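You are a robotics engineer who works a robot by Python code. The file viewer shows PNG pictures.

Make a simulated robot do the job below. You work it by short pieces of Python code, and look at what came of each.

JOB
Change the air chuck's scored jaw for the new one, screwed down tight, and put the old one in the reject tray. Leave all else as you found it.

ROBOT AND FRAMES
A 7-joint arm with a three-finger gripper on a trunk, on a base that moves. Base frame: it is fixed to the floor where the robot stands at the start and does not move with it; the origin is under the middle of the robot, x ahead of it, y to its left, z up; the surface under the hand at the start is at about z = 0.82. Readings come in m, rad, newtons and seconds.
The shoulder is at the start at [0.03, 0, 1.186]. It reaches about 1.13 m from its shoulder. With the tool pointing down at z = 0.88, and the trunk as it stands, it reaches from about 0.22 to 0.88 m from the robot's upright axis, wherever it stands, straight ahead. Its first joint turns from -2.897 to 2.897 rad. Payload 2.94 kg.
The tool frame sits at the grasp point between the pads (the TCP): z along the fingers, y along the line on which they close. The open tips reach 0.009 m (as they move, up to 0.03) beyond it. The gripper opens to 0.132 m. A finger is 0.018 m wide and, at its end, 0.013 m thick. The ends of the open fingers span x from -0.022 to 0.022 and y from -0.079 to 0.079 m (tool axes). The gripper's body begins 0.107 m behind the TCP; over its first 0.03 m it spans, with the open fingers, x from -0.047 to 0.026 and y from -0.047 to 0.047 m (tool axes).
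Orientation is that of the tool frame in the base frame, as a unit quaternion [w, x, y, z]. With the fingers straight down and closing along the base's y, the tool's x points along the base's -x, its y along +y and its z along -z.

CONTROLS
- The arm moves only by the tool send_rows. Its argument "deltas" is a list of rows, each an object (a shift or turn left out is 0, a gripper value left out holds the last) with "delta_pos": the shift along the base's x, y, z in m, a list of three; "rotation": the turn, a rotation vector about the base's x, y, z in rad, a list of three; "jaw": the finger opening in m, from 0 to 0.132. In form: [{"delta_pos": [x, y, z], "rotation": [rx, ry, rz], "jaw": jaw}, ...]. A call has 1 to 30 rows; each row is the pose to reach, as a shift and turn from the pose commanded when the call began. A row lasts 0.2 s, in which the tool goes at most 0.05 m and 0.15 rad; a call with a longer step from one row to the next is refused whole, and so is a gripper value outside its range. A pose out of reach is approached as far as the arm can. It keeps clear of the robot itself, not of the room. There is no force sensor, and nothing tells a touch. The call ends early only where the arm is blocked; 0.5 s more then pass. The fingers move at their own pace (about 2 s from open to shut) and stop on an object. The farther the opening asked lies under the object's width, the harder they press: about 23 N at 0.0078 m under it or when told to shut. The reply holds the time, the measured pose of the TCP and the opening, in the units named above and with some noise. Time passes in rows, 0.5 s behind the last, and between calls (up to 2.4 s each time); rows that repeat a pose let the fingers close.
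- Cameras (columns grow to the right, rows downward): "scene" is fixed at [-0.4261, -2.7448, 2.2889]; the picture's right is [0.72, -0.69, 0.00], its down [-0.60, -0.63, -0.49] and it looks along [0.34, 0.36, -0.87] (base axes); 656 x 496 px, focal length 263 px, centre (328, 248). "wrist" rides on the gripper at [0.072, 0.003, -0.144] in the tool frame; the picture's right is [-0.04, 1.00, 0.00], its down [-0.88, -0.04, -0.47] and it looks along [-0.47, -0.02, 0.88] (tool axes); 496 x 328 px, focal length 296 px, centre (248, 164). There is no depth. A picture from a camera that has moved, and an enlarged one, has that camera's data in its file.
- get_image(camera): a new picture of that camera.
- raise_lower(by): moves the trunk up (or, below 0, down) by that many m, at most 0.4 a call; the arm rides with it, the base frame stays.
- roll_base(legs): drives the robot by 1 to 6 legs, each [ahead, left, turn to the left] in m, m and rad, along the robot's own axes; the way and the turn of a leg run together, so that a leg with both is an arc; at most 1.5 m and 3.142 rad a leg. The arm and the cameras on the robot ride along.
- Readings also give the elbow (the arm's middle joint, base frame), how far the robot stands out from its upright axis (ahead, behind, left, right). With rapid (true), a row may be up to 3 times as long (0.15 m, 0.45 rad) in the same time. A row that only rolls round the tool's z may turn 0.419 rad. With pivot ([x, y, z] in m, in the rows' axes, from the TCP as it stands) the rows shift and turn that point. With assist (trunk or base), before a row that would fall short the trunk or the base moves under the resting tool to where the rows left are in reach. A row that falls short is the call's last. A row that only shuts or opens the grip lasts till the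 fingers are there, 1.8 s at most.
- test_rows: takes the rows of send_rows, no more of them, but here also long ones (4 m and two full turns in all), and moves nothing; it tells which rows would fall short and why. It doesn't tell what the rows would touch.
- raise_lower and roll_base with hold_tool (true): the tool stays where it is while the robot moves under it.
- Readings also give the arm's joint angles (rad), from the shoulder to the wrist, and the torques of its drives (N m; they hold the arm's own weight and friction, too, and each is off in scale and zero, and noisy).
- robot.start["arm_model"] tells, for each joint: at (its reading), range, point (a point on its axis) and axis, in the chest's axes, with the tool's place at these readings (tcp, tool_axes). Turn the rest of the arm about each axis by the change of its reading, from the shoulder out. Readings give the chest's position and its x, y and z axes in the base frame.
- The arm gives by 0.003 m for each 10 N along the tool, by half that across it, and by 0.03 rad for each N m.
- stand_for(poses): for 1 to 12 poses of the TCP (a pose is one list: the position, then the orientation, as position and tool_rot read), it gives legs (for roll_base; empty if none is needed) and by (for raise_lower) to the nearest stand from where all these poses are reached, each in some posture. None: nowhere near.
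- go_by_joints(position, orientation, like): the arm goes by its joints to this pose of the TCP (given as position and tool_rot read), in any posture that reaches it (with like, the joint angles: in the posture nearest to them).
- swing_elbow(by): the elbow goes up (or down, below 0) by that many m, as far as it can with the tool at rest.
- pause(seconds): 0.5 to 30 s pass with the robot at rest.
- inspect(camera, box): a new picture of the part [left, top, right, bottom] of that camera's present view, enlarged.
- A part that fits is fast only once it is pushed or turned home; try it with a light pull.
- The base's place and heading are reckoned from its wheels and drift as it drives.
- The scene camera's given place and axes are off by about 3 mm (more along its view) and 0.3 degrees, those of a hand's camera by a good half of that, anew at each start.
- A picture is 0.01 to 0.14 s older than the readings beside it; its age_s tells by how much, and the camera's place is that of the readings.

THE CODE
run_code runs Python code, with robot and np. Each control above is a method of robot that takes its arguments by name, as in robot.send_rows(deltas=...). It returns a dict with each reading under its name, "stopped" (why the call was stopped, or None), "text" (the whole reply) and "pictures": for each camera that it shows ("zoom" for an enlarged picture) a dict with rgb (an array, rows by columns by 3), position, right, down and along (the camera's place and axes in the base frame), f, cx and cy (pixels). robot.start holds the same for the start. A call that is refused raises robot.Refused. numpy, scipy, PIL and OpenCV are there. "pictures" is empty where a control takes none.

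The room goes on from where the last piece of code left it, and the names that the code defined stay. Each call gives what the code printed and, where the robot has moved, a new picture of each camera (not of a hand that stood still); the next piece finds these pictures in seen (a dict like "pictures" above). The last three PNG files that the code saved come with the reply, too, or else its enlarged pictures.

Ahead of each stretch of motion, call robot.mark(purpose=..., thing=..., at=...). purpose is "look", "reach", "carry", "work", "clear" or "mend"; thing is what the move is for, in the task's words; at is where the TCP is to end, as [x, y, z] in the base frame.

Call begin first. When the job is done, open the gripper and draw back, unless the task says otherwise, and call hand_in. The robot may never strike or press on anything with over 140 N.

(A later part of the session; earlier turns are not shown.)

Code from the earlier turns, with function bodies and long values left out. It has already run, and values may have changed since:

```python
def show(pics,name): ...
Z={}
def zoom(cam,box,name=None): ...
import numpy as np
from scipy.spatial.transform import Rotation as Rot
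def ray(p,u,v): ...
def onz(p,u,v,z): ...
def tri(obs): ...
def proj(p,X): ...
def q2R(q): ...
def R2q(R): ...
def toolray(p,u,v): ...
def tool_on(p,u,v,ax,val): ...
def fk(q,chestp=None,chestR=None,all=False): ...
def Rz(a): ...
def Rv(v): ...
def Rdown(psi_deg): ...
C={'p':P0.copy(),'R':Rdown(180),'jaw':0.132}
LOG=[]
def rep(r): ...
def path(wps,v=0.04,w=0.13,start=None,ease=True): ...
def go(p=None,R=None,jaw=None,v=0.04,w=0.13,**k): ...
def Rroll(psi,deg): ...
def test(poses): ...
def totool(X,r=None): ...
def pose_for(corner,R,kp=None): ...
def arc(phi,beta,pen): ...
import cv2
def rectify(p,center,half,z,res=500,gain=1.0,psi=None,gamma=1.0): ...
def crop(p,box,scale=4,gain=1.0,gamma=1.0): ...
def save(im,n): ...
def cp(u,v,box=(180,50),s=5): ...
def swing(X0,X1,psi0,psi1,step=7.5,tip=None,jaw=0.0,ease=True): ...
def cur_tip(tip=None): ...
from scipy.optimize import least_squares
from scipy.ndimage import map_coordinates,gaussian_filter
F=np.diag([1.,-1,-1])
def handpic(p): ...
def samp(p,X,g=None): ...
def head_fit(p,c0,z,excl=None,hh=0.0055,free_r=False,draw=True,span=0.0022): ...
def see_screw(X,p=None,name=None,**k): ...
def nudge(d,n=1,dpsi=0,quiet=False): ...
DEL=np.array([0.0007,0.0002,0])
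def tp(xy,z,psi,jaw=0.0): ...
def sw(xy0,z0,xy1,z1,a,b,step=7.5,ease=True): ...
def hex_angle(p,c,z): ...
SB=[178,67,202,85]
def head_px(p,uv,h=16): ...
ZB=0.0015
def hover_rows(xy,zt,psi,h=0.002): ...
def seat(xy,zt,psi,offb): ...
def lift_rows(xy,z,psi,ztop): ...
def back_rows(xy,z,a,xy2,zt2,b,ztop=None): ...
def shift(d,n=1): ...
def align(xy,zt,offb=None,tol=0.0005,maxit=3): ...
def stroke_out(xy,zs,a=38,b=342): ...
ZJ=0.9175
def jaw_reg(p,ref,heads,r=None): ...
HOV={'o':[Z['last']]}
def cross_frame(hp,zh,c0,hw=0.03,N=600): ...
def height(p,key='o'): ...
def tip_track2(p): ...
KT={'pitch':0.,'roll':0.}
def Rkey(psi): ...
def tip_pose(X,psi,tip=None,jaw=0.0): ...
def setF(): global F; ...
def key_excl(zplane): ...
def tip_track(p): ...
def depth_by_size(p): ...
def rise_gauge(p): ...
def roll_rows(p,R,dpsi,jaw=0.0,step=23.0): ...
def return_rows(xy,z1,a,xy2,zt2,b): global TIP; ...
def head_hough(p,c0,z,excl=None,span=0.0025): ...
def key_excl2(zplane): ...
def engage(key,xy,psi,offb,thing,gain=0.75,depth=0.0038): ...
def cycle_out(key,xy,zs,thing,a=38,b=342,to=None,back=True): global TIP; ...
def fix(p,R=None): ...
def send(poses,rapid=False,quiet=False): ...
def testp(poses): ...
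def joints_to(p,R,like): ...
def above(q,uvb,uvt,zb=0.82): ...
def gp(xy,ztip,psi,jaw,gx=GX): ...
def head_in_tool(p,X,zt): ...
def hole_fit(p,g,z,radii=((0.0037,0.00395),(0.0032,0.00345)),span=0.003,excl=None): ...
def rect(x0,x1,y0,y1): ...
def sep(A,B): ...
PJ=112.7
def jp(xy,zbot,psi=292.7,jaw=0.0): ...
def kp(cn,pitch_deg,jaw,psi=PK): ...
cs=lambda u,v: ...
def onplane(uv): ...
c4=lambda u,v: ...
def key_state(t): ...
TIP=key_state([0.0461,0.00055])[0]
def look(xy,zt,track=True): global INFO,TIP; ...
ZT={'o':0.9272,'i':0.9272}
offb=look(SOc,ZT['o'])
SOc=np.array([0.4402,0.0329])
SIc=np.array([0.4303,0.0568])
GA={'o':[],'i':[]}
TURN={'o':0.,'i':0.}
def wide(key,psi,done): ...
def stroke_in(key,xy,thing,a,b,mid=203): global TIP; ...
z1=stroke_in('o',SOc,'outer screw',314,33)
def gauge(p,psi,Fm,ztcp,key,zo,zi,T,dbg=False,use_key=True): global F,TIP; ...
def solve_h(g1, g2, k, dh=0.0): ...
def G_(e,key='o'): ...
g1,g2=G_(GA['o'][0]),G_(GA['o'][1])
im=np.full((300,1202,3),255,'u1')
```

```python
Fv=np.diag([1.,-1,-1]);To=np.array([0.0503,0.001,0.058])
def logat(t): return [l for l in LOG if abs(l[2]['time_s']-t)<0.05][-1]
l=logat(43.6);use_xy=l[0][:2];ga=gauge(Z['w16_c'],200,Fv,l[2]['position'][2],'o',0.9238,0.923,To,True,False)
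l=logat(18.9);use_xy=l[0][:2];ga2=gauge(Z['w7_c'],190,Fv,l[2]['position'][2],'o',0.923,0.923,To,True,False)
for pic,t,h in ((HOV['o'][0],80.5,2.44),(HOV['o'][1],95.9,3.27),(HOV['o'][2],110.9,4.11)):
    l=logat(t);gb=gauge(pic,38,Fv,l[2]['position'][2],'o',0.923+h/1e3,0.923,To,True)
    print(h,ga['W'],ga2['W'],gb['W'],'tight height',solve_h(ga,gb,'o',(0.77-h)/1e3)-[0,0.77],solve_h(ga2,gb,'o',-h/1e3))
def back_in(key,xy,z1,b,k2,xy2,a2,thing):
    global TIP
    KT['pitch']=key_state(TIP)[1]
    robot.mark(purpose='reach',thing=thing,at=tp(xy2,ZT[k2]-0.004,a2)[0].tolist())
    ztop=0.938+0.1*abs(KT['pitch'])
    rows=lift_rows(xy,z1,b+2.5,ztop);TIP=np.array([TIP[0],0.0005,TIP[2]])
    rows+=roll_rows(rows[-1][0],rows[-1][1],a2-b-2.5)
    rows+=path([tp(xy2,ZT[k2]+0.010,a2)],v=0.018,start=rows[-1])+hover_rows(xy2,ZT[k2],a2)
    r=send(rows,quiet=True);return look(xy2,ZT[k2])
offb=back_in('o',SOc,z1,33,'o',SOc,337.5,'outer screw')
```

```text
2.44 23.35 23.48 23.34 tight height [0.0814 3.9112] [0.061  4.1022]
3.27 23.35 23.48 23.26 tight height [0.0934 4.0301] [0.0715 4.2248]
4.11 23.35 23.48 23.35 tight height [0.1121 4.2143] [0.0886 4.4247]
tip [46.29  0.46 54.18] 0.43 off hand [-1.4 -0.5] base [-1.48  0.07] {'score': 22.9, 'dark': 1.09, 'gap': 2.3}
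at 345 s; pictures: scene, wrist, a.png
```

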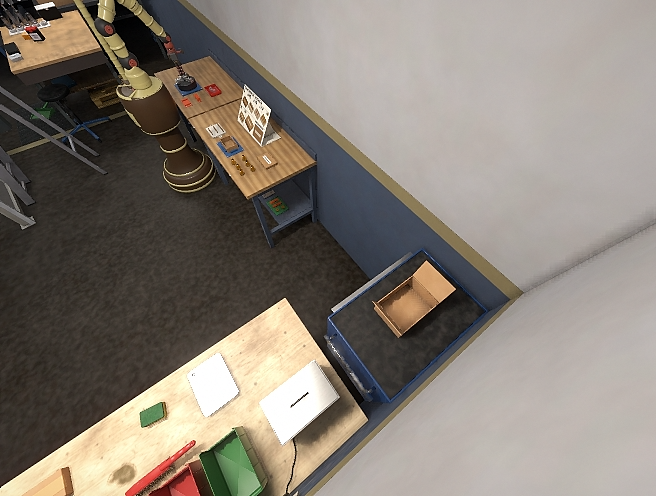

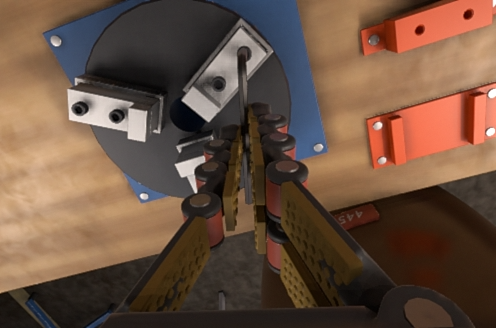

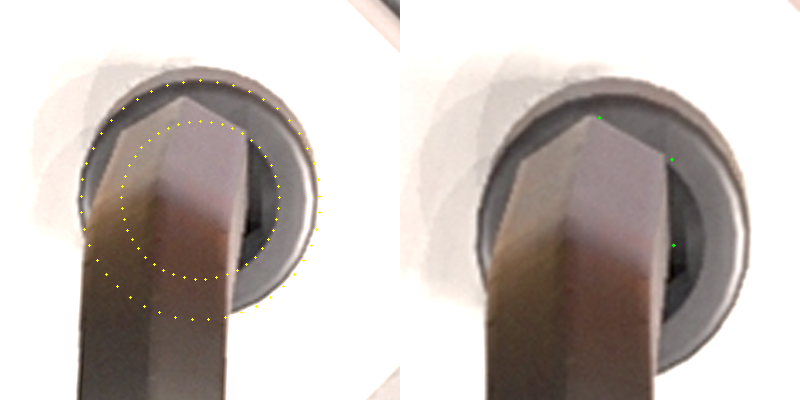

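```python
def get_in(key,xy,psi,offb,thing):
    if np.linalg.norm(offb)>0.003: raise RuntimeError('far off')
    if np.linalg.norm(offb)>0.0013:
        shift(np.r_[offb[:2]*0.6,0],2);offb=look(xy,ZT[key])
    zs,o,ok=engage(key,xy,psi,offb,thing,gain=0.7)
    if not ok: raise RuntimeError('not seated')
for i in range(3):
    get_in('o',SOc,337.5,offb,'outer screw')
    z1=stroke_in('o',SOc,'outer screw',337.5,33)
    g1,g2=G_(GA['o'][-2]),G_(GA['o'][-1])
    print('== turned',TURN['o'],'outer now',solve_h(g1,g2,'o',170/360e3)-[0,0.47],'inner',solve_h(g1,g2,'i'))
    offb=back_in('o',SOc,z1,33,'o',SOc,337.5,'outer screw')
s=zoom('scene',SB,'s_n4');save(np.hstack([crop(Z[k],[270,250,370,320],5) for k in ('s8','s16','s_n4')]),'b.png')
```

```text
tip [46.41  0.45 54.01] 0.57 off hand [-0.42 -0.24] base [-0.48 -0.06] {'score': 28.2, 'dark': 0.38, 'gap': 4.5}
off hand [ 0.34 -0.02] base [ 0.31 -0.15] {'score': 29.0, 'dark': 0.18, 'gap': -3.8}
203 tau [0.07, -0.17, 0.04] gap 0.0049 off hand [ 0.4  -0.04] base [-0.38 -0.12] {'score': 30.9, 'dark': 0.1, 'gap': -3.7}
33 tau [0.15, -0.52, -0.04] gap 0.0049 off hand [0.4  0.02] base [0.32 0.23] {'score': 29.8, 'dark': 0.22, 'gap': -3.9}
== turned 576.5 outer now [0.3549 6.8286] inner [0.4331 9.2617]
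tip [46.59  0.37 53.77] 0.58 off hand [-0.1  -0.08] base [-0.12 -0.04] {'score': 29.9, 'dark': 0.26, 'gap': 1.5}
off hand [ 0.22 -0.26] base [ 0.1  -0.32] {'score': 25.3, 'dark': 0.22, 'gap': -3.2}
203 tau [0.22, -0.74, 0.02] gap 0.0049 off hand [ 0.32 -0.4 ] base [-0.45  0.24] {'score': 25.2, 'dark': 0.12, 'gap': -3.4}
33 tau [0.11, -0.55, -0.09] gap 0.0049 off hand [0.48 0.58] base [0.09 0.75] {'score': 25.8, 'dark': 0.2, 'gap': -3.1}
== turned 876.5 outer now [0.4373 5.7793] inner [0.3934 8.8104]
tip [46.95 -0.06 53.26] 0.55 off hand [-0.58 -0.68] base [-0.8  -0.41] {'score': 26.4, 'dark': 0.75, 'gap': 3.4}
off hand [0.06 0.38] base [0.2  0.33] {'score': 22.8, 'dark': 0.2, 'gap': -3.0}
203 tau [0.09, -0.46, -0.21] gap 0.0049 off hand [ 0.38 -0.26] base [-0.45  0.09] {'score': 24.5, 'dark': 0.11, 'gap': -4.5}
33 tau [-0.1, -0.35, 0.14] gap 0.0049 off hand [0.52 0.54] base [0.14 0.74] {'score': 24.7, 'dark': 0.17, 'gap': -4.3}
== turned 1176.5 outer now [0.4755 5.6731] inner [0.3849 8.7383]
tip [47.37 -0.1  52.68] 0.51 off hand [-0.42 -0.06] base [-0.41  0.11] {'score': 28.6, 'dark': 0.41, 'gap': 2.4}
at 391 s; pictures: scene, wrist, c.png, a.png, b.png
```

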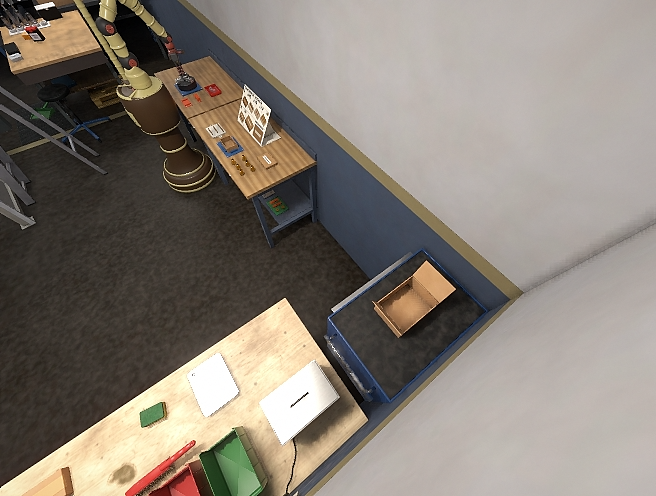

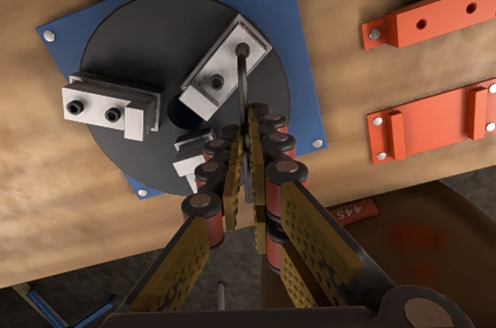

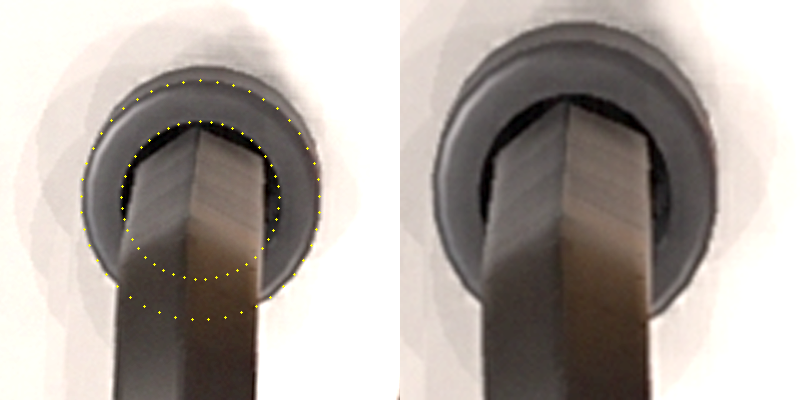

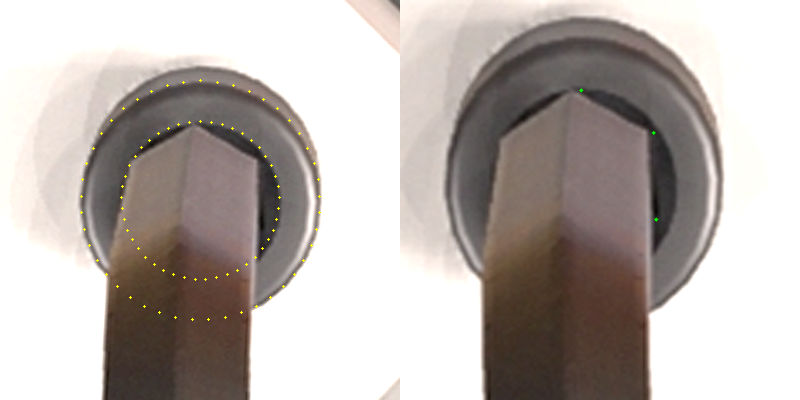

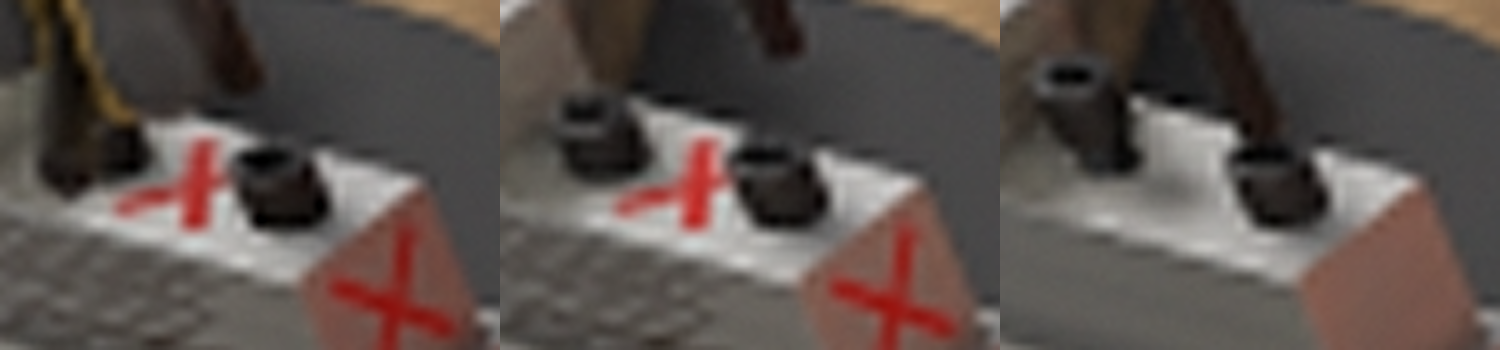

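```python
def feel(key,xy,a,end,step=10,thr=0.3):
    z=ZT[key]-0.0036-ZB;ps=a
    while ps-step>=end-1e-6:
        r=send([tp(xy,z,ps-step/2),tp(xy,z,ps-step)],quiet=True);ps-=step;z-=0.001*step/360;TURN[key]+=step;ZT[key]-=0.001*step/360
        t=r['joint torques'];print(round(ps),t[0],t[4:],r['finger_gap'],end=' | ')
        if t[6]>thr or r['finger_gap']>0.0065: break
    print();look(xy,ZT[key],False);return ps,z
def engage(key,xy,psi,offb,thing,gain=0.75,depth=0.0035):
    robot.mark(purpose='reach',thing=thing,at=tp(xy,ZT[key]-0.004,psi)[0].tolist())
    t=cur_tip(TIP+DEL);a=t[:2]+offb[:2]*gain;zt=ZT[key]
    zb=np.clip(0.5*ZB+0.5*(zt+INFO['gap']*1e-3-t[2]),0.0008,0.003);zs=zt-depth-zb
    rows=([tp(a,zt+0.0015-zb,psi)] if np.linalg.norm(offb[:2])>0.0006 else [])+[tp(a,zt-zb,psi),tp(a,zt-0.002-zb,psi),tp(a,zs,psi)]
    r=send(rows,quiet=True);o=look(a,zt,False)
    return zt-depth-ZB,o,INFO['dark']<0.35 and INFO['gap']<-1.8
get_in('o',SOc,337.5,offb,'outer screw')
TIP=np.array([TIP[0],0.0003,TIP[2]])
z0=ZT['o']-0.0036-ZB
robot.mark(purpose='work',thing='outer screw',at=tp(SOc,z0,60)[0].tolist())
r=send(sw(SOc,z0,SOc,z0-0.0003,337.5,213,8.2));TURN['o']+=120;ZT['o']-=0.00033
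look(SOc,ZT['o'],False)
if r['joint torques'][6]<0.3:
    ps,z1=feel('o',SOc,213,33)
print(TURN)
s=zoom('scene',SB,'s_n5');save(np.hstack([crop(Z[k],[270,250,370,320],5) for k in ('s8','s_n4','s_n5')]),'b.png')
```

```text
off hand [ 0.3  -0.18] base [ 0.21 -0.28] {'score': 25.8, 'dark': 0.2, 'gap': -3.7}
t 396.3 pos [0.4797, 0.0582, 0.9735] err mm [-0.47 -0.06  1.63] rot err deg [-0.23  0.    0.13] gap 0.0049
   q [-0.126, 0.087, 0.62, 1.89, 0.009, 0.531, -0.463] tau [-1.66, -20.05, -21.21, -11.26, -0.11, -0.58, -0.04]
off hand [ 0.24 -0.52] base [-0.48  0.31] {'score': 22.3, 'dark': 0.11, 'gap': -3.4}
203 -0.82 [-0.25, -0.53, -0.12] 0.0049 | 193 -0.56 [-0.12, -0.43, -0.12] 0.0049 | 183 -0.62 [-0.17, -0.69, -0.1] 0.0049 | 173 -1.69 [-0.28, -1.31, -0.09] 0.0049 | 163 -0.91 [0.17, -0.5, 0.03] 0.0049 | 153 -1.71 [-0.41, 0.02, -0.04] 0.0049 | 143 -1.0 [-0.27, 0.19, -0.18] 0.0049 | 133 -0.78 [-0.16, -0.17, -0.11] 0.0049 | 123 -0.51 [-0.45, -0.23, -0.14] 0.0049 | 113 -1.11 [-0.36, -0.41, 0.05] 0.0049 | 103 -1.2 [-0.33, -0.39, 0.01] 0.0049 | 93 -0.88 [-0.38, 0.06, 0.01] 0.0049 | 83 -0.77 [-0.18, 0.83, -0.18] 0.0049 | 73 -1.73 [0.07, 0.55, -0.16] 0.0049 | 63 -1.93 [0.04, 0.41, -0.19] 0.0049 | 53 -2.27 [0.46, 0.01, -0.01] 0.0049 | 43 -1.58 [0.42, -0.73, 0.07] 0.0052 | 33 -1.85 [0.42, -1.09, 0.1] 0.0052 | 
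off hand [0.28 0.66] base [-0.12  0.71] {'score': 23.6, 'dark': 0.08, 'gap': -2.3}
{'o': 1476.5, 'i': 0.0}
at 410 s; pictures: scene, wrist, a.png, b.png
```

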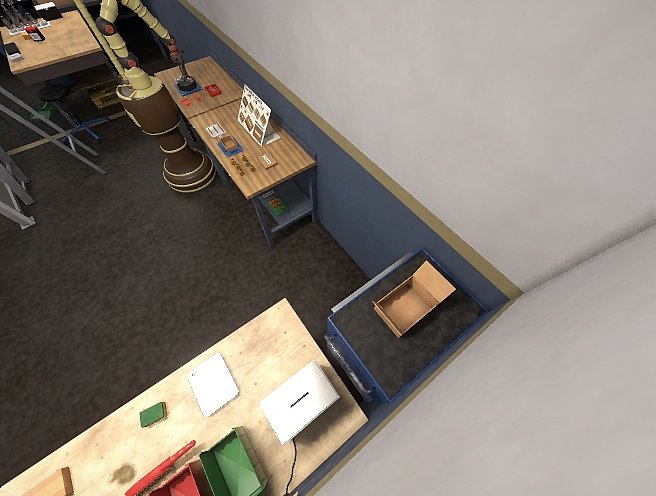

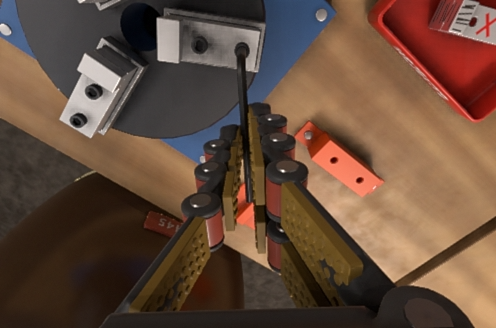

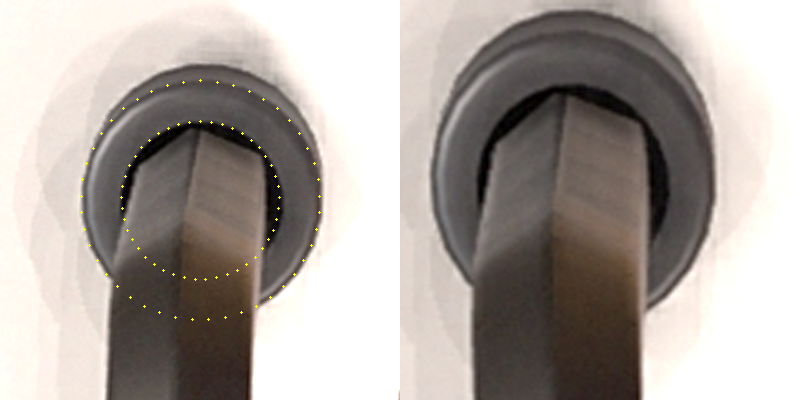

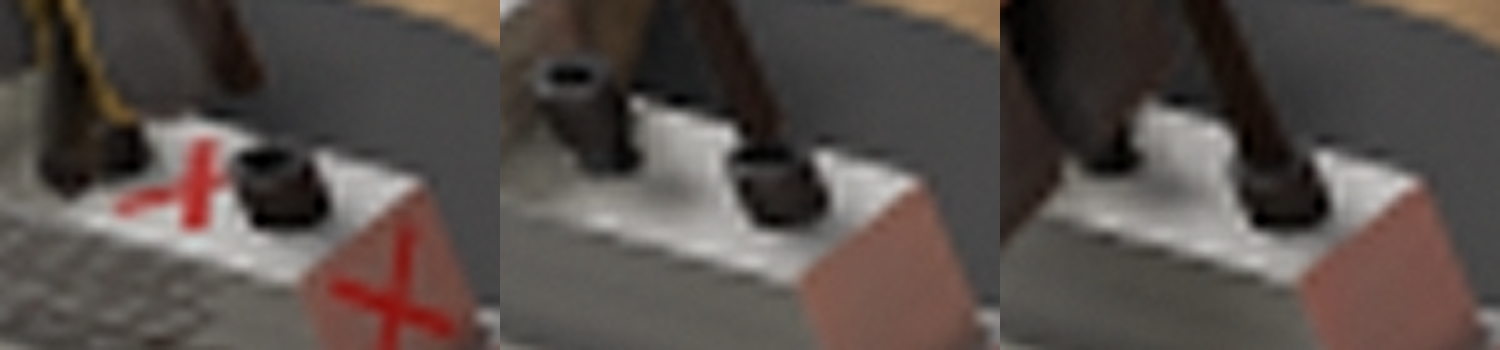

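```python
offb=back_in('o',SOc,z1,33,'o',SOc,337.5,'outer screw')
s=zoom('scene',SB,'s_n6');save(np.hstack([crop(Z[k],[270,250,370,320],5) for k in ('s8','s_n4','s_n6')]),'b.png')
get_in('o',SOc,337.5,offb,'outer screw')
TIP=np.array([TIP[0],0.0003,TIP[2]])
robot.mark(purpose='work',thing='outer screw',at=tp(SOc,z1,250)[0].tolist())
TURN['o']-=4.5
ps,z1=feel('o',SOc,337.5,157.5);print(TURN,ps)
```

```text
tip [46.76  1.36 53.52] 0.43 off hand [-0.62 -0.  ] base [-0.57  0.24] {'score': 22.7, 'dark': 0.07, 'gap': 2.1}
off hand [1.16 1.44] base [1.62 0.89] {'score': 28.6, 'dark': 0.1, 'gap': -0.9}
Traceback (most recent call last):
  File "code112", line 3, in <module>
    get_in('o',SOc,337.5,offb,'outer screw')
    ~~~~~~^^^^^^^^^^^^^^^^^^^^^^^^^^^^^^^^^^
  File "code110", line 6, in get_in
    if not ok: raise RuntimeError('not seated')
               ^^^^^^^^^^^^^^^^^^^^^^^^^^^^^^^^
RuntimeError: not seated
at 417 s; pictures: scene, wrist, b.png, a.png
```

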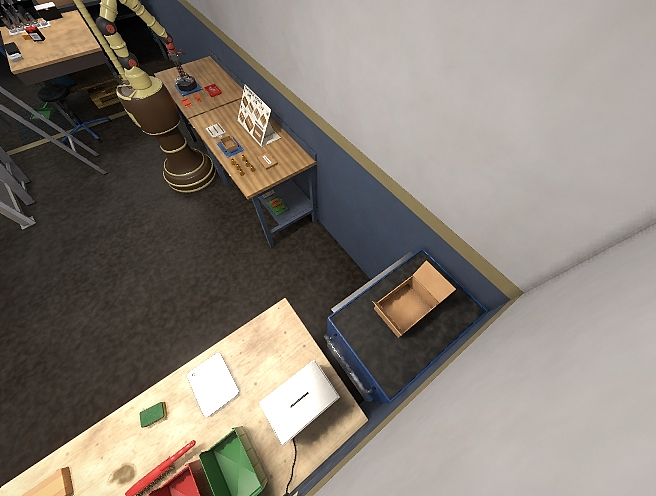

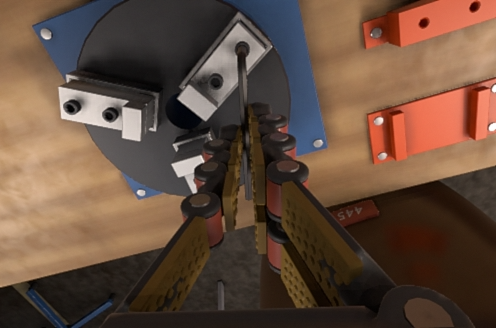

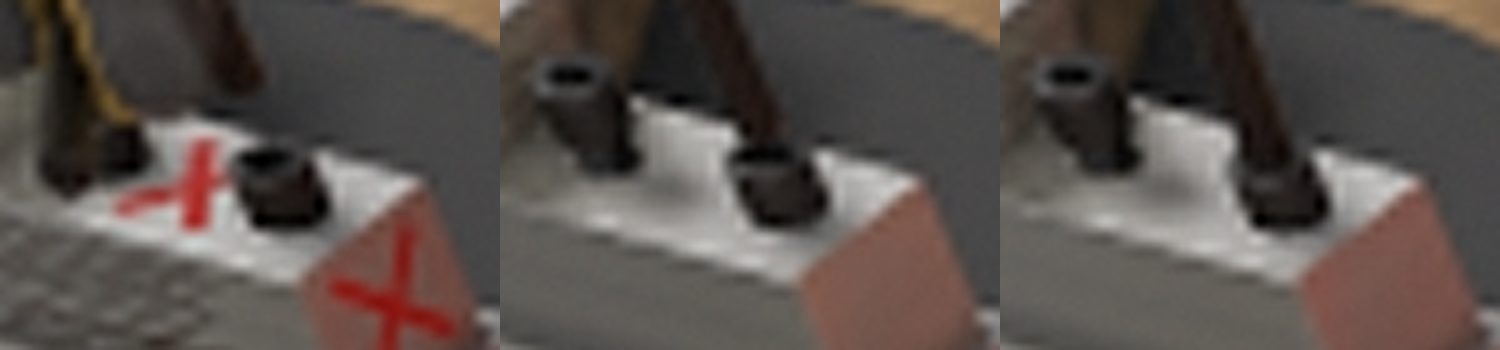

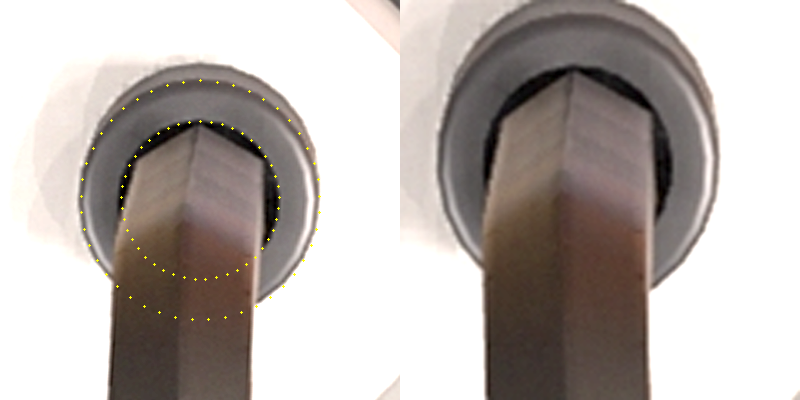

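```python
rep(C['r']);print(KT,TIP,cur_tip(TIP+DEL),ZT)
Z['w70']=zoom('wrist',[215,175,280,218]);Z['w71']=zoom('wrist',[200,20,290,80])
Z['s70']=zoom('scene',[174,66,198,84])
save(np.hstack([crop(Z['w64'],[170,80,310,320],3,1.6,0.8),crop(Z['w71'],[170,80,310,320],3,1.6,0.8)]),'a.png')
save(crop(Z['w70'],[0,0,496,328],2,1.5,0.8),'c.png')
save(crop(Z['s70'],[200,150,480,400],4,1.5,0.8),'b.png')
```

```text
t 416.9 pos [0.395, 0.0524, 0.9769] err mm [-1.95  0.83  4.51] rot err deg [-0.24 -0.29  0.02] gap 0.0048
   q [-0.129, -0.049, 0.639, 2.08, 0.021, 0.489, -2.639] tau [-0.36, -13.44, -16.23, -9.14, -0.18, -0.56, 0.02]
{'pitch': np.float64(0.026317005191975034), 'roll': 0.0} [0.0468 0.0014 0.0535] [0.4389 0.0325 0.9176] {'o': 0.923101944444445, 'i': 0.9272}
at 417 s; pictures: a.png, c.png, b.png
```

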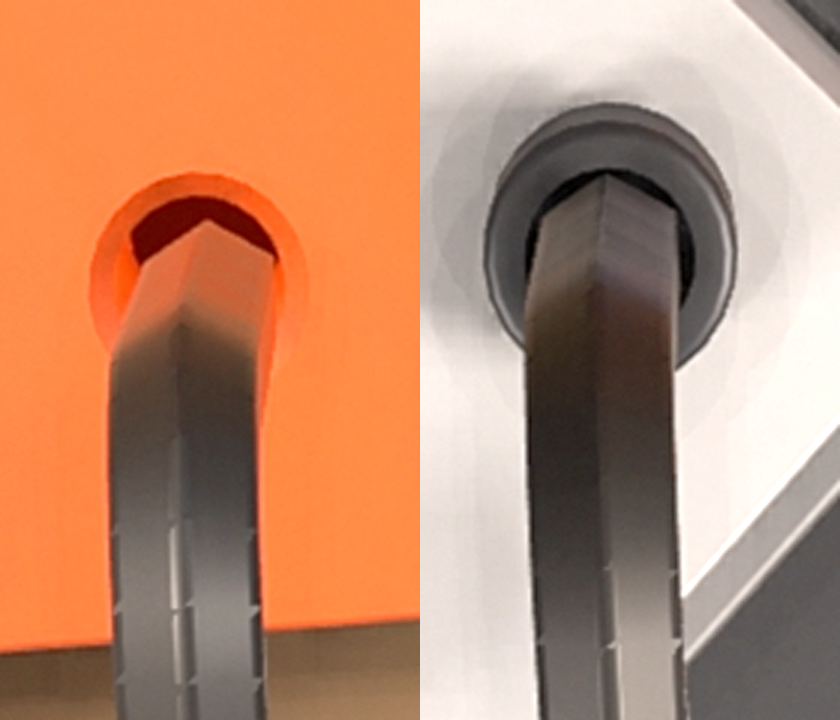

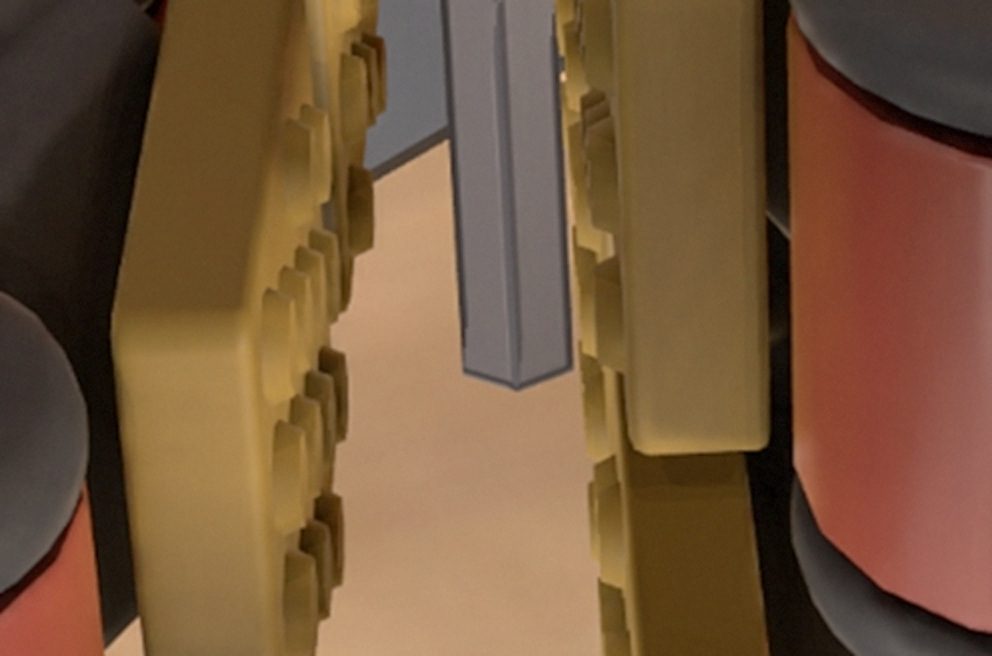

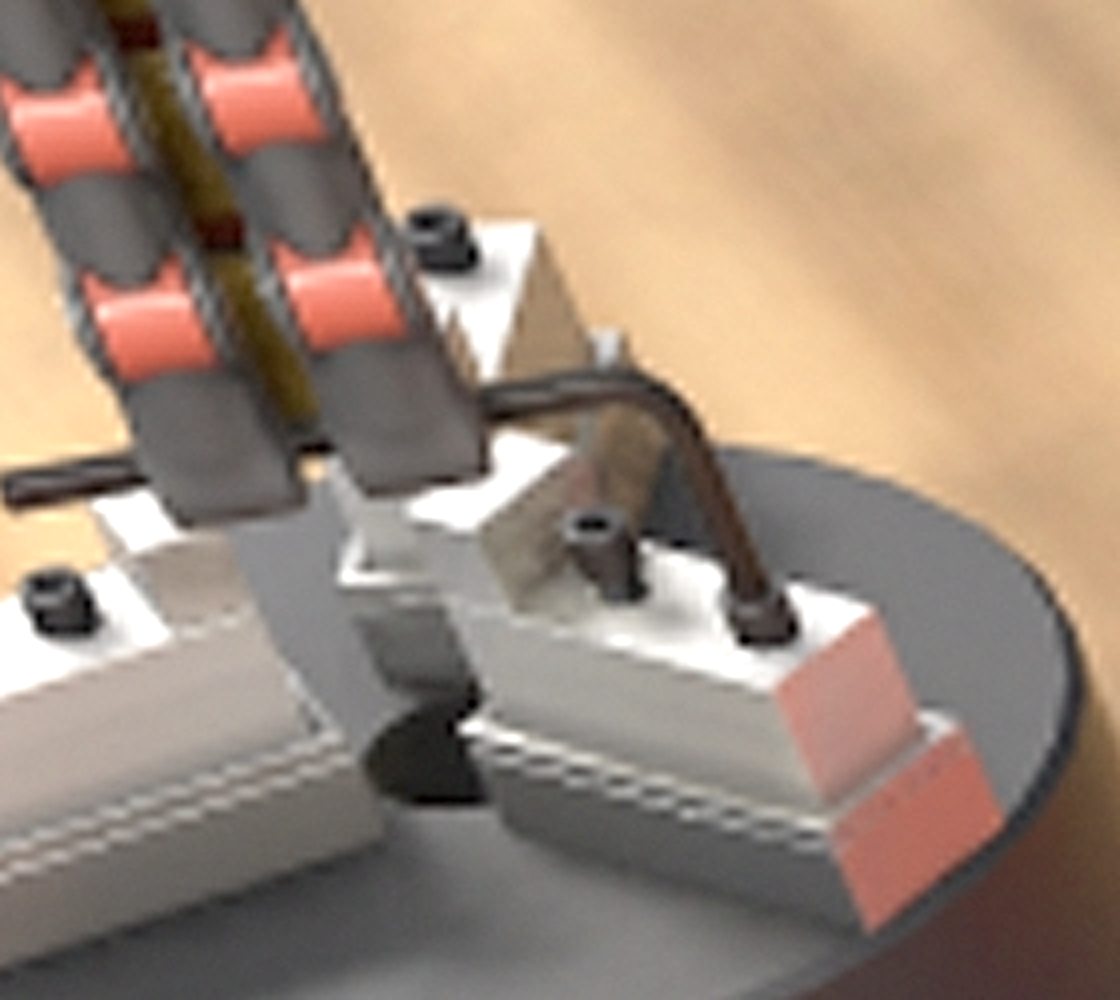

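```python
KB=np.array([0.0477,0.0001]);KZ=0.0556
def key_state(t):
    pitch=np.clip((t[0]-KB[0])/0.033*0.5,-0.02,0.03);roll=(t[1]-KB[1])/0.033
    return np.array([t[0],t[1],KZ-pitch*0.046]),pitch,roll
TIP=np.array([0.0479,0.0002,0.0553]);KT['pitch']=0.008;setF()
def feel(key,xy,a,end,step=10,thr=0.3):
    z=ZT[key]-0.0032-ZB;ps=a
    while ps-step>=end-1e-6:
        r=send([tp(xy,z,ps-step/2),tp(xy,z,ps-step)],quiet=True);ps-=step;z-=0.001*step/360;TURN[key]+=step;ZT[key]-=0.001*step/360
        t=r['joint torques'];print(round(ps),t[0],t[4:],r['finger_gap'],round(r['position'][2]-C['p'][2],4),end=' | ')
        if t[6]>thr or r['finger_gap']>0.0065: break
    print();look(xy,ZT[key],False);return ps,z
robot.mark(purpose='work',thing='outer screw',at=tp(SOc,ZT['o']-0.004,250)[0].tolist())
TURN['o']-=4.5
ps,z1=feel('o',SOc,337.5,217.5);print(TURN,ps)
```

```text
328 -0.53 [-0.07, -1.05, 0.04] 0.0052 0.0012 | 318 -1.52 [-0.09, -1.2, 0.05] 0.0052 0.003 | 308 -0.53 [0.09, -1.47, -0.06] 0.0052 0.0021 | 298 -1.5 [0.36, -0.92, 0.03] 0.0052 0.0019 | 288 -0.4 [-0.42, -0.81, 0.29] 0.0052 0.0023 | 278 -0.15 [-0.18, -1.21, 0.11] 0.0052 0.0009 | 268 -0.42 [-0.46, -1.03, 0.2] 0.0052 0.0026 | 258 -0.83 [-0.33, -1.36, 0.18] 0.0052 0.0016 | 248 -1.34 [-0.29, -1.67, 0.17] 0.0052 0.0026 | 238 -0.21 [-0.11, -1.64, 0.13] 0.0052 0.0019 | 228 1.01 [-0.42, -0.72, 0.38] 0.0052 0.0015 | 
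off hand [0.14 0.6 ] base [ 0.35 -0.51] {'score': 21.7, 'dark': 0.13, 'gap': -3.2}
{'o': 1582.0, 'i': 0.0} 227.5
at 425 s; pictures: scene, wrist, a.png
```

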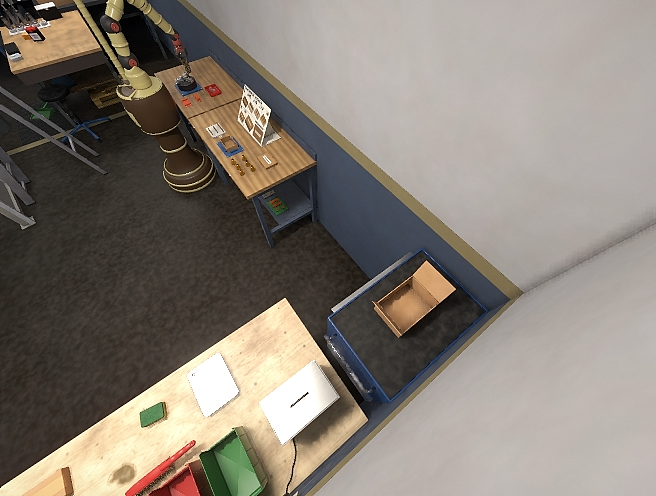

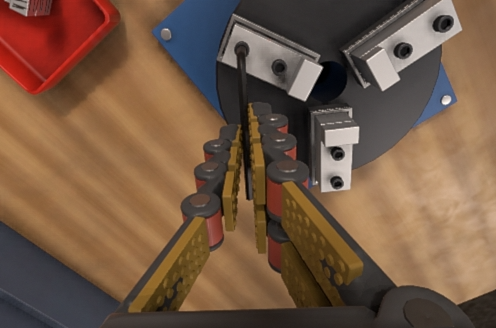

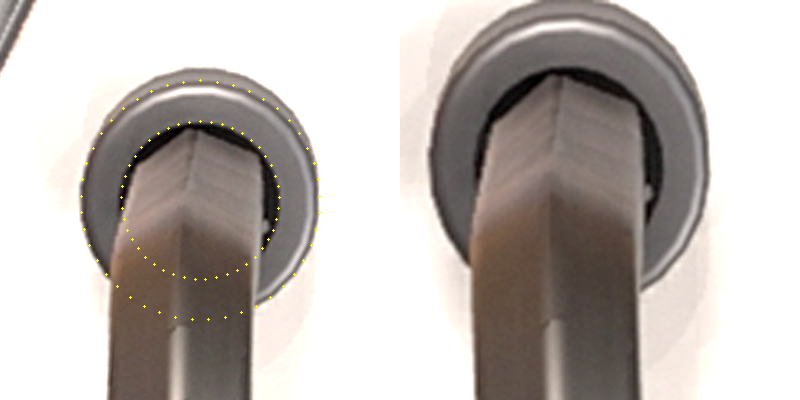

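```python
def net_torque(r,psi):
    t=r['joint torques'];p=np.array(r['position']);rr=np.hypot(*p[:2]);er=p[:2]/rr;et=np.array([-er[1],er[0]])
    Fv_=-(t[0]+1.4+0-t[6])/0.44*et-(t[5]+0.08)/0.325*er
    a=np.radians(psi);Ft=Fv_@np.array([-np.sin(a),np.cos(a)]);return round(float(t[6]+Ft*0.048),2),round(float(Ft),1)
def tighten(key,xy,ps,z,n=1,step=4):
    for i in range(n):
        r=send([tp(xy,z,ps-step/2),tp(xy,z,ps-step)],quiet=True);ps-=step;TURN[key]+=step
        e=np.degrees(Rot.from_matrix(q2R(r['tool_rot'])@C['R'].T).as_rotvec())
        print(ps,'net',net_torque(r,ps),'J7',r['joint torques'][6],'gap',r['finger_gap'],'yaw err',round(e[2],2),'err',np.round((np.array(r['position'])-C['p'])*1e3,1),end=' ');look(xy,ZT[key],False)
    save(zoom('wrist',[150,25,340,215])['rgb'],'c.png');return ps
print([net_torque(l[2],ps_) for l,ps_ in zip(LOG[-11:],np.arange(327.5,220,-10))])
ps=tighten('o',SOc,ps,z1,1)
```

```text
[(0.07, 0.5), (0.19, 2.9), (0.07, 2.8), (0.15, 2.6), (0.39, 2.0), (0.28, 3.6), (0.36, 3.2), (0.37, 4.0), (0.36, 4.0), (0.38, 5.2), (0.61, 4.8)]
223.5 net (0.6, 4.4) J7 0.39 gap 0.0052 yaw err 0.66 err [-1.1  1.2  2.5] off hand [-0.02  0.82] base [ 0.58 -0.58] {'score': 22.1, 'dark': 0.13, 'gap': -2.2}
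at 426 s; pictures: scene, wrist, a.png, c.png
```

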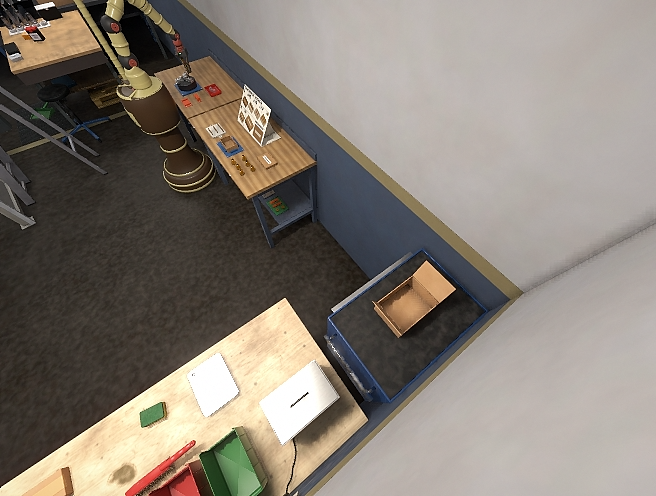

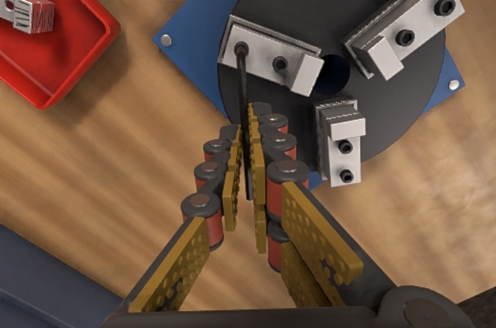

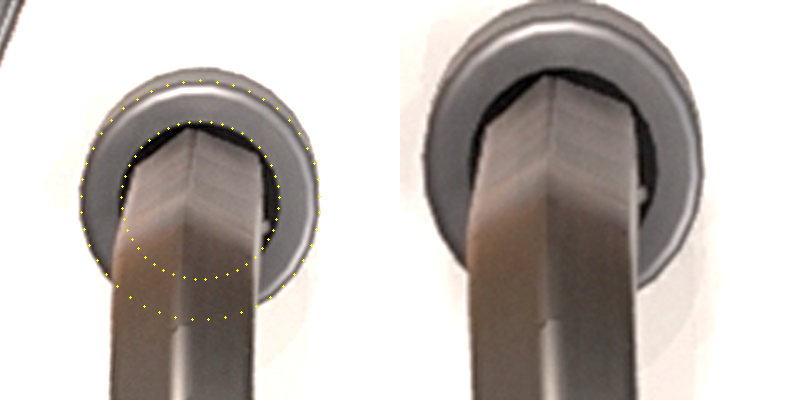

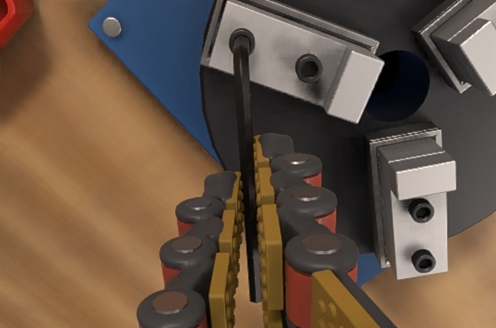

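```python
def tighten(key,xy,ps,z,n=1,step=4,lim=1.1):
    pan=[]
    for i in range(n):
        r=send([tp(xy,z,ps-step/2),tp(xy,z,ps-step)],quiet=True);ps-=step;TURN[key]+=step
        e=np.degrees(Rot.from_matrix(q2R(r['tool_rot'])@C['R'].T).as_rotvec());nt=net_torque(r,ps)
        print(ps,'net',nt,'J7',r['joint torques'][6],'gap',r['finger_gap'],'yaw err',round(e[2],2),end=' ');o=look(xy,ZT[key],False);pan.append(cv2.resize(Z['panel'][:,:400],(260,260)))
        if nt[0]>lim or r['finger_gap']>0.0062 or np.linalg.norm(o)>0.002 or INFO['dark']>0.3: break
    save(np.hstack(pan),'b.png');save(zoom('wrist',[150,25,340,215])['rgb'],'c.png');return ps
ps=tighten('o',SOc,ps,z1,4,5)
```

```text
218.5 net (0.5, 4.1) J7 0.3 gap 0.0052 yaw err 0.51 off hand [-0.08  0.7 ] base [ 0.5 -0.5] {'score': 21.9, 'dark': 0.11, 'gap': -1.5}
213.5 net (0.65, 5.4) J7 0.39 gap 0.0052 yaw err 0.47 off hand [-0.06  0.8 ] base [ 0.49 -0.63] {'score': 22.2, 'dark': 0.12, 'gap': -1.8}
208.5 net (0.59, 5.7) J7 0.31 gap 0.0052 yaw err 0.57 off hand [-0.1   0.86] base [ 0.5  -0.71] {'score': 22.1, 'dark': 0.12, 'gap': -1.7}
203.5 net (0.59, 4.6) J7 0.37 gap 0.0052 yaw err 0.74 off hand [-0.1   0.86] base [ 0.43 -0.75] {'score': 22.5, 'dark': 0.1, 'gap': -1.7}
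at 429 s; pictures: scene, wrist, a.png, b.png, c.png
```

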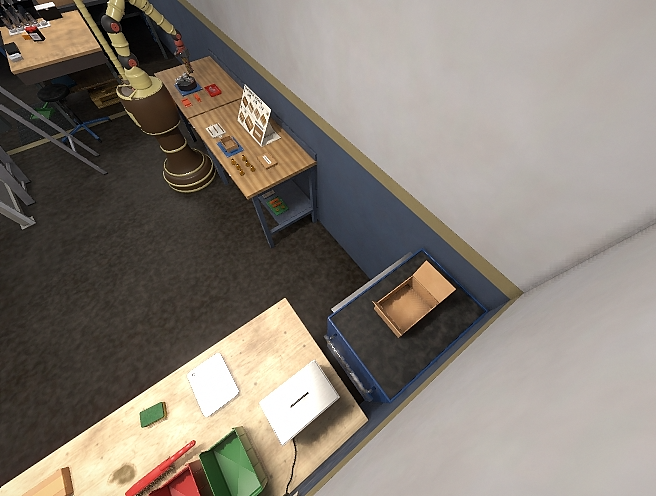

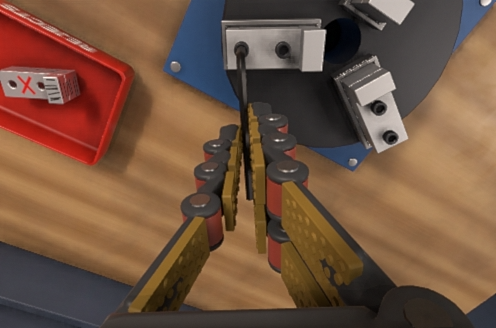

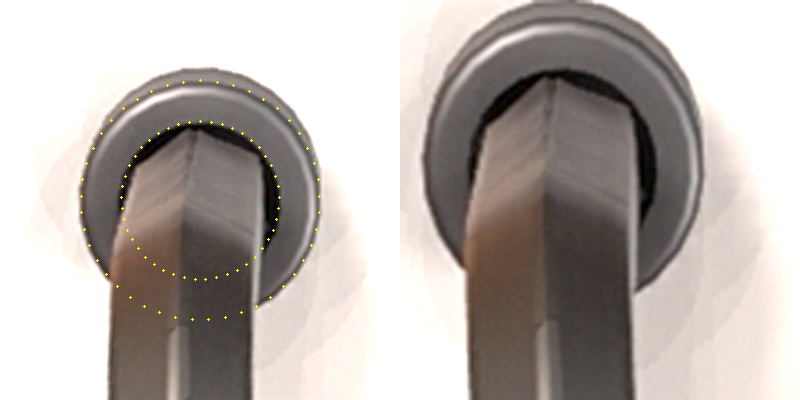

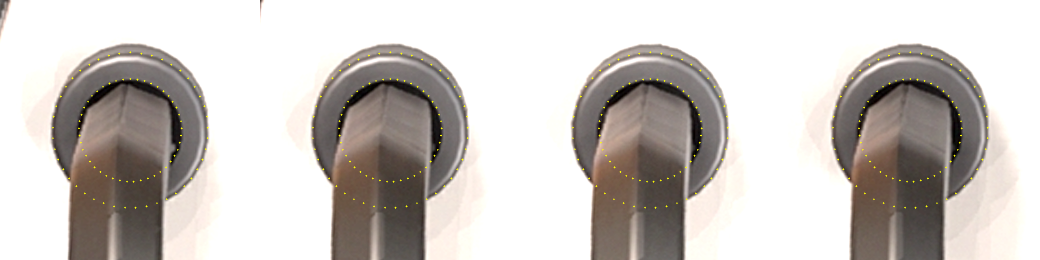

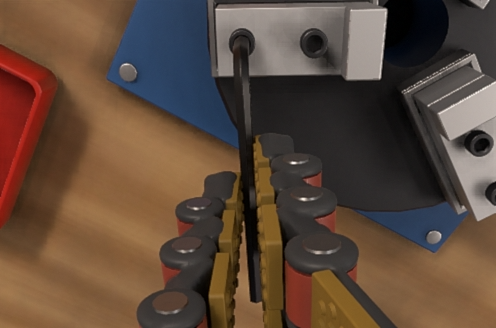

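```python
z1-=0.0006
ps=tighten('o',SOc,ps,z1,6,6);print(TURN)
```

```text
197.5 net (0.71, 6.0) J7 0.42 gap 0.0052 yaw err 0.69 off hand [-0.02  0.86] base [ 0.28 -0.81] {'score': 22.3, 'dark': 0.11, 'gap': -2.4}
191.5 net (1.56, 16.4) J7 0.78 gap 0.0071 yaw err 1.6 off hand [1.86 2.42] base [-1.34 -2.74] {'score': 8.7, 'dark': 0.44, 'gap': -0.9}
{'o': 1618.0, 'i': 0.0}
at 430 s; pictures: scene, wrist, a.png, b.png, c.png
```

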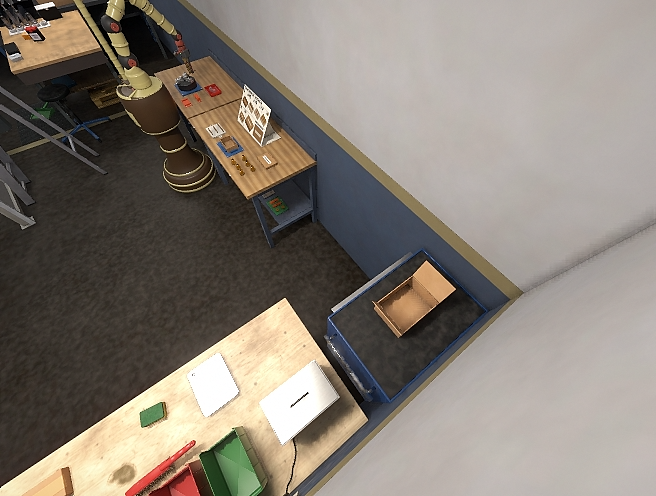

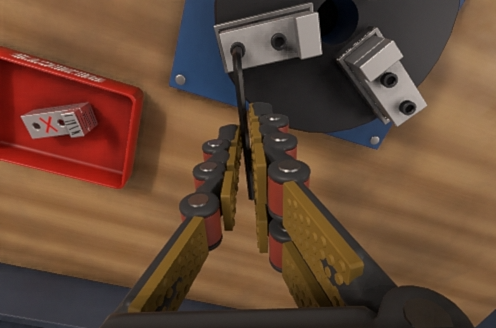

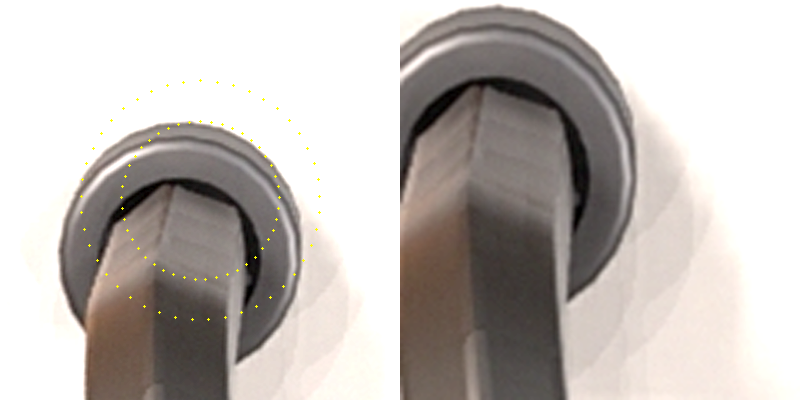

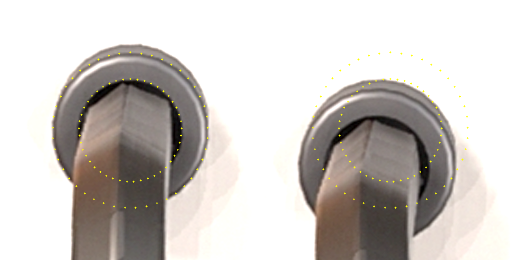

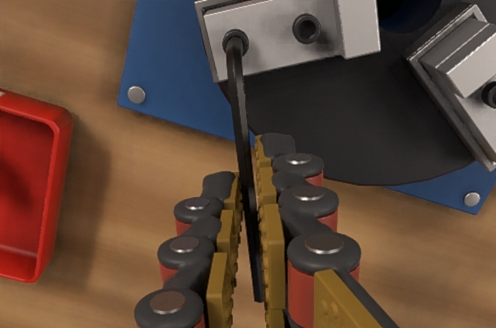

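```python
robot.mark(purpose='clear',thing='outer screw',at=tp(SOc,0.936,200)[0].tolist())
r=send([tp(SOc,z1,195.5),tp(SOc,z1+0.0003,199.5)]);print(net_torque(r,199.5));look(SOc,ZT['o'],False)
rows=[tp(SOc,z1+0.002,200),tp(SOc,z1+0.006,200),tp(SOc,0.930,201),tp(SOc+[0.003,-0.004],0.937,205)]
r=send(rows)
Z['w72']=zoom('wrist',[200,20,290,80]);Z['w73']=zoom('wrist',[215,175,280,218]);Z['s72']=zoom('scene',[178,64,202,82])
save(crop(Z['w72'],[170,60,360,320],3,1.6,0.8),'a.png');save(crop(Z['s72'],[250,130,530,380],4,1.5,0.8),'b.png');save(crop(Z['w73'],[0,0,496,328],2,1.5,0.8),'c.png')
```

```text
t 431.2 pos [0.4855, 0.0494, 0.9771] err mm [-0.23  0.8   3.62] rot err deg [ 0.36  0.17 -0.16] gap 0.005
   q [-0.099, 0.105, 0.595, 1.887, 0.016, 0.545, -0.251] tau [-1.19, -18.76, -19.58, -9.87, -0.29, -0.19, -0.02]
(0.01, 0.6)
off hand [-0.08 -0.42] base [-0.06  0.42] {'score': 22.3, 'dark': 0.11, 'gap': -1.4}
t 432.4 pos [0.4883, 0.0485, 0.9948] err mm [ 1.29 -0.39  2.11] rot err deg [-0.03  0.22  0.07] gap 0.0047
   q [-0.101, 0.08, 0.574, 1.89, 0.007, 0.588, -0.344] tau [-1.46, -18.69, -19.08, -10.42, 0.0, 0.14, 0.01]
at 432 s; pictures: scene, wrist, a.png, b.png, c.png
```

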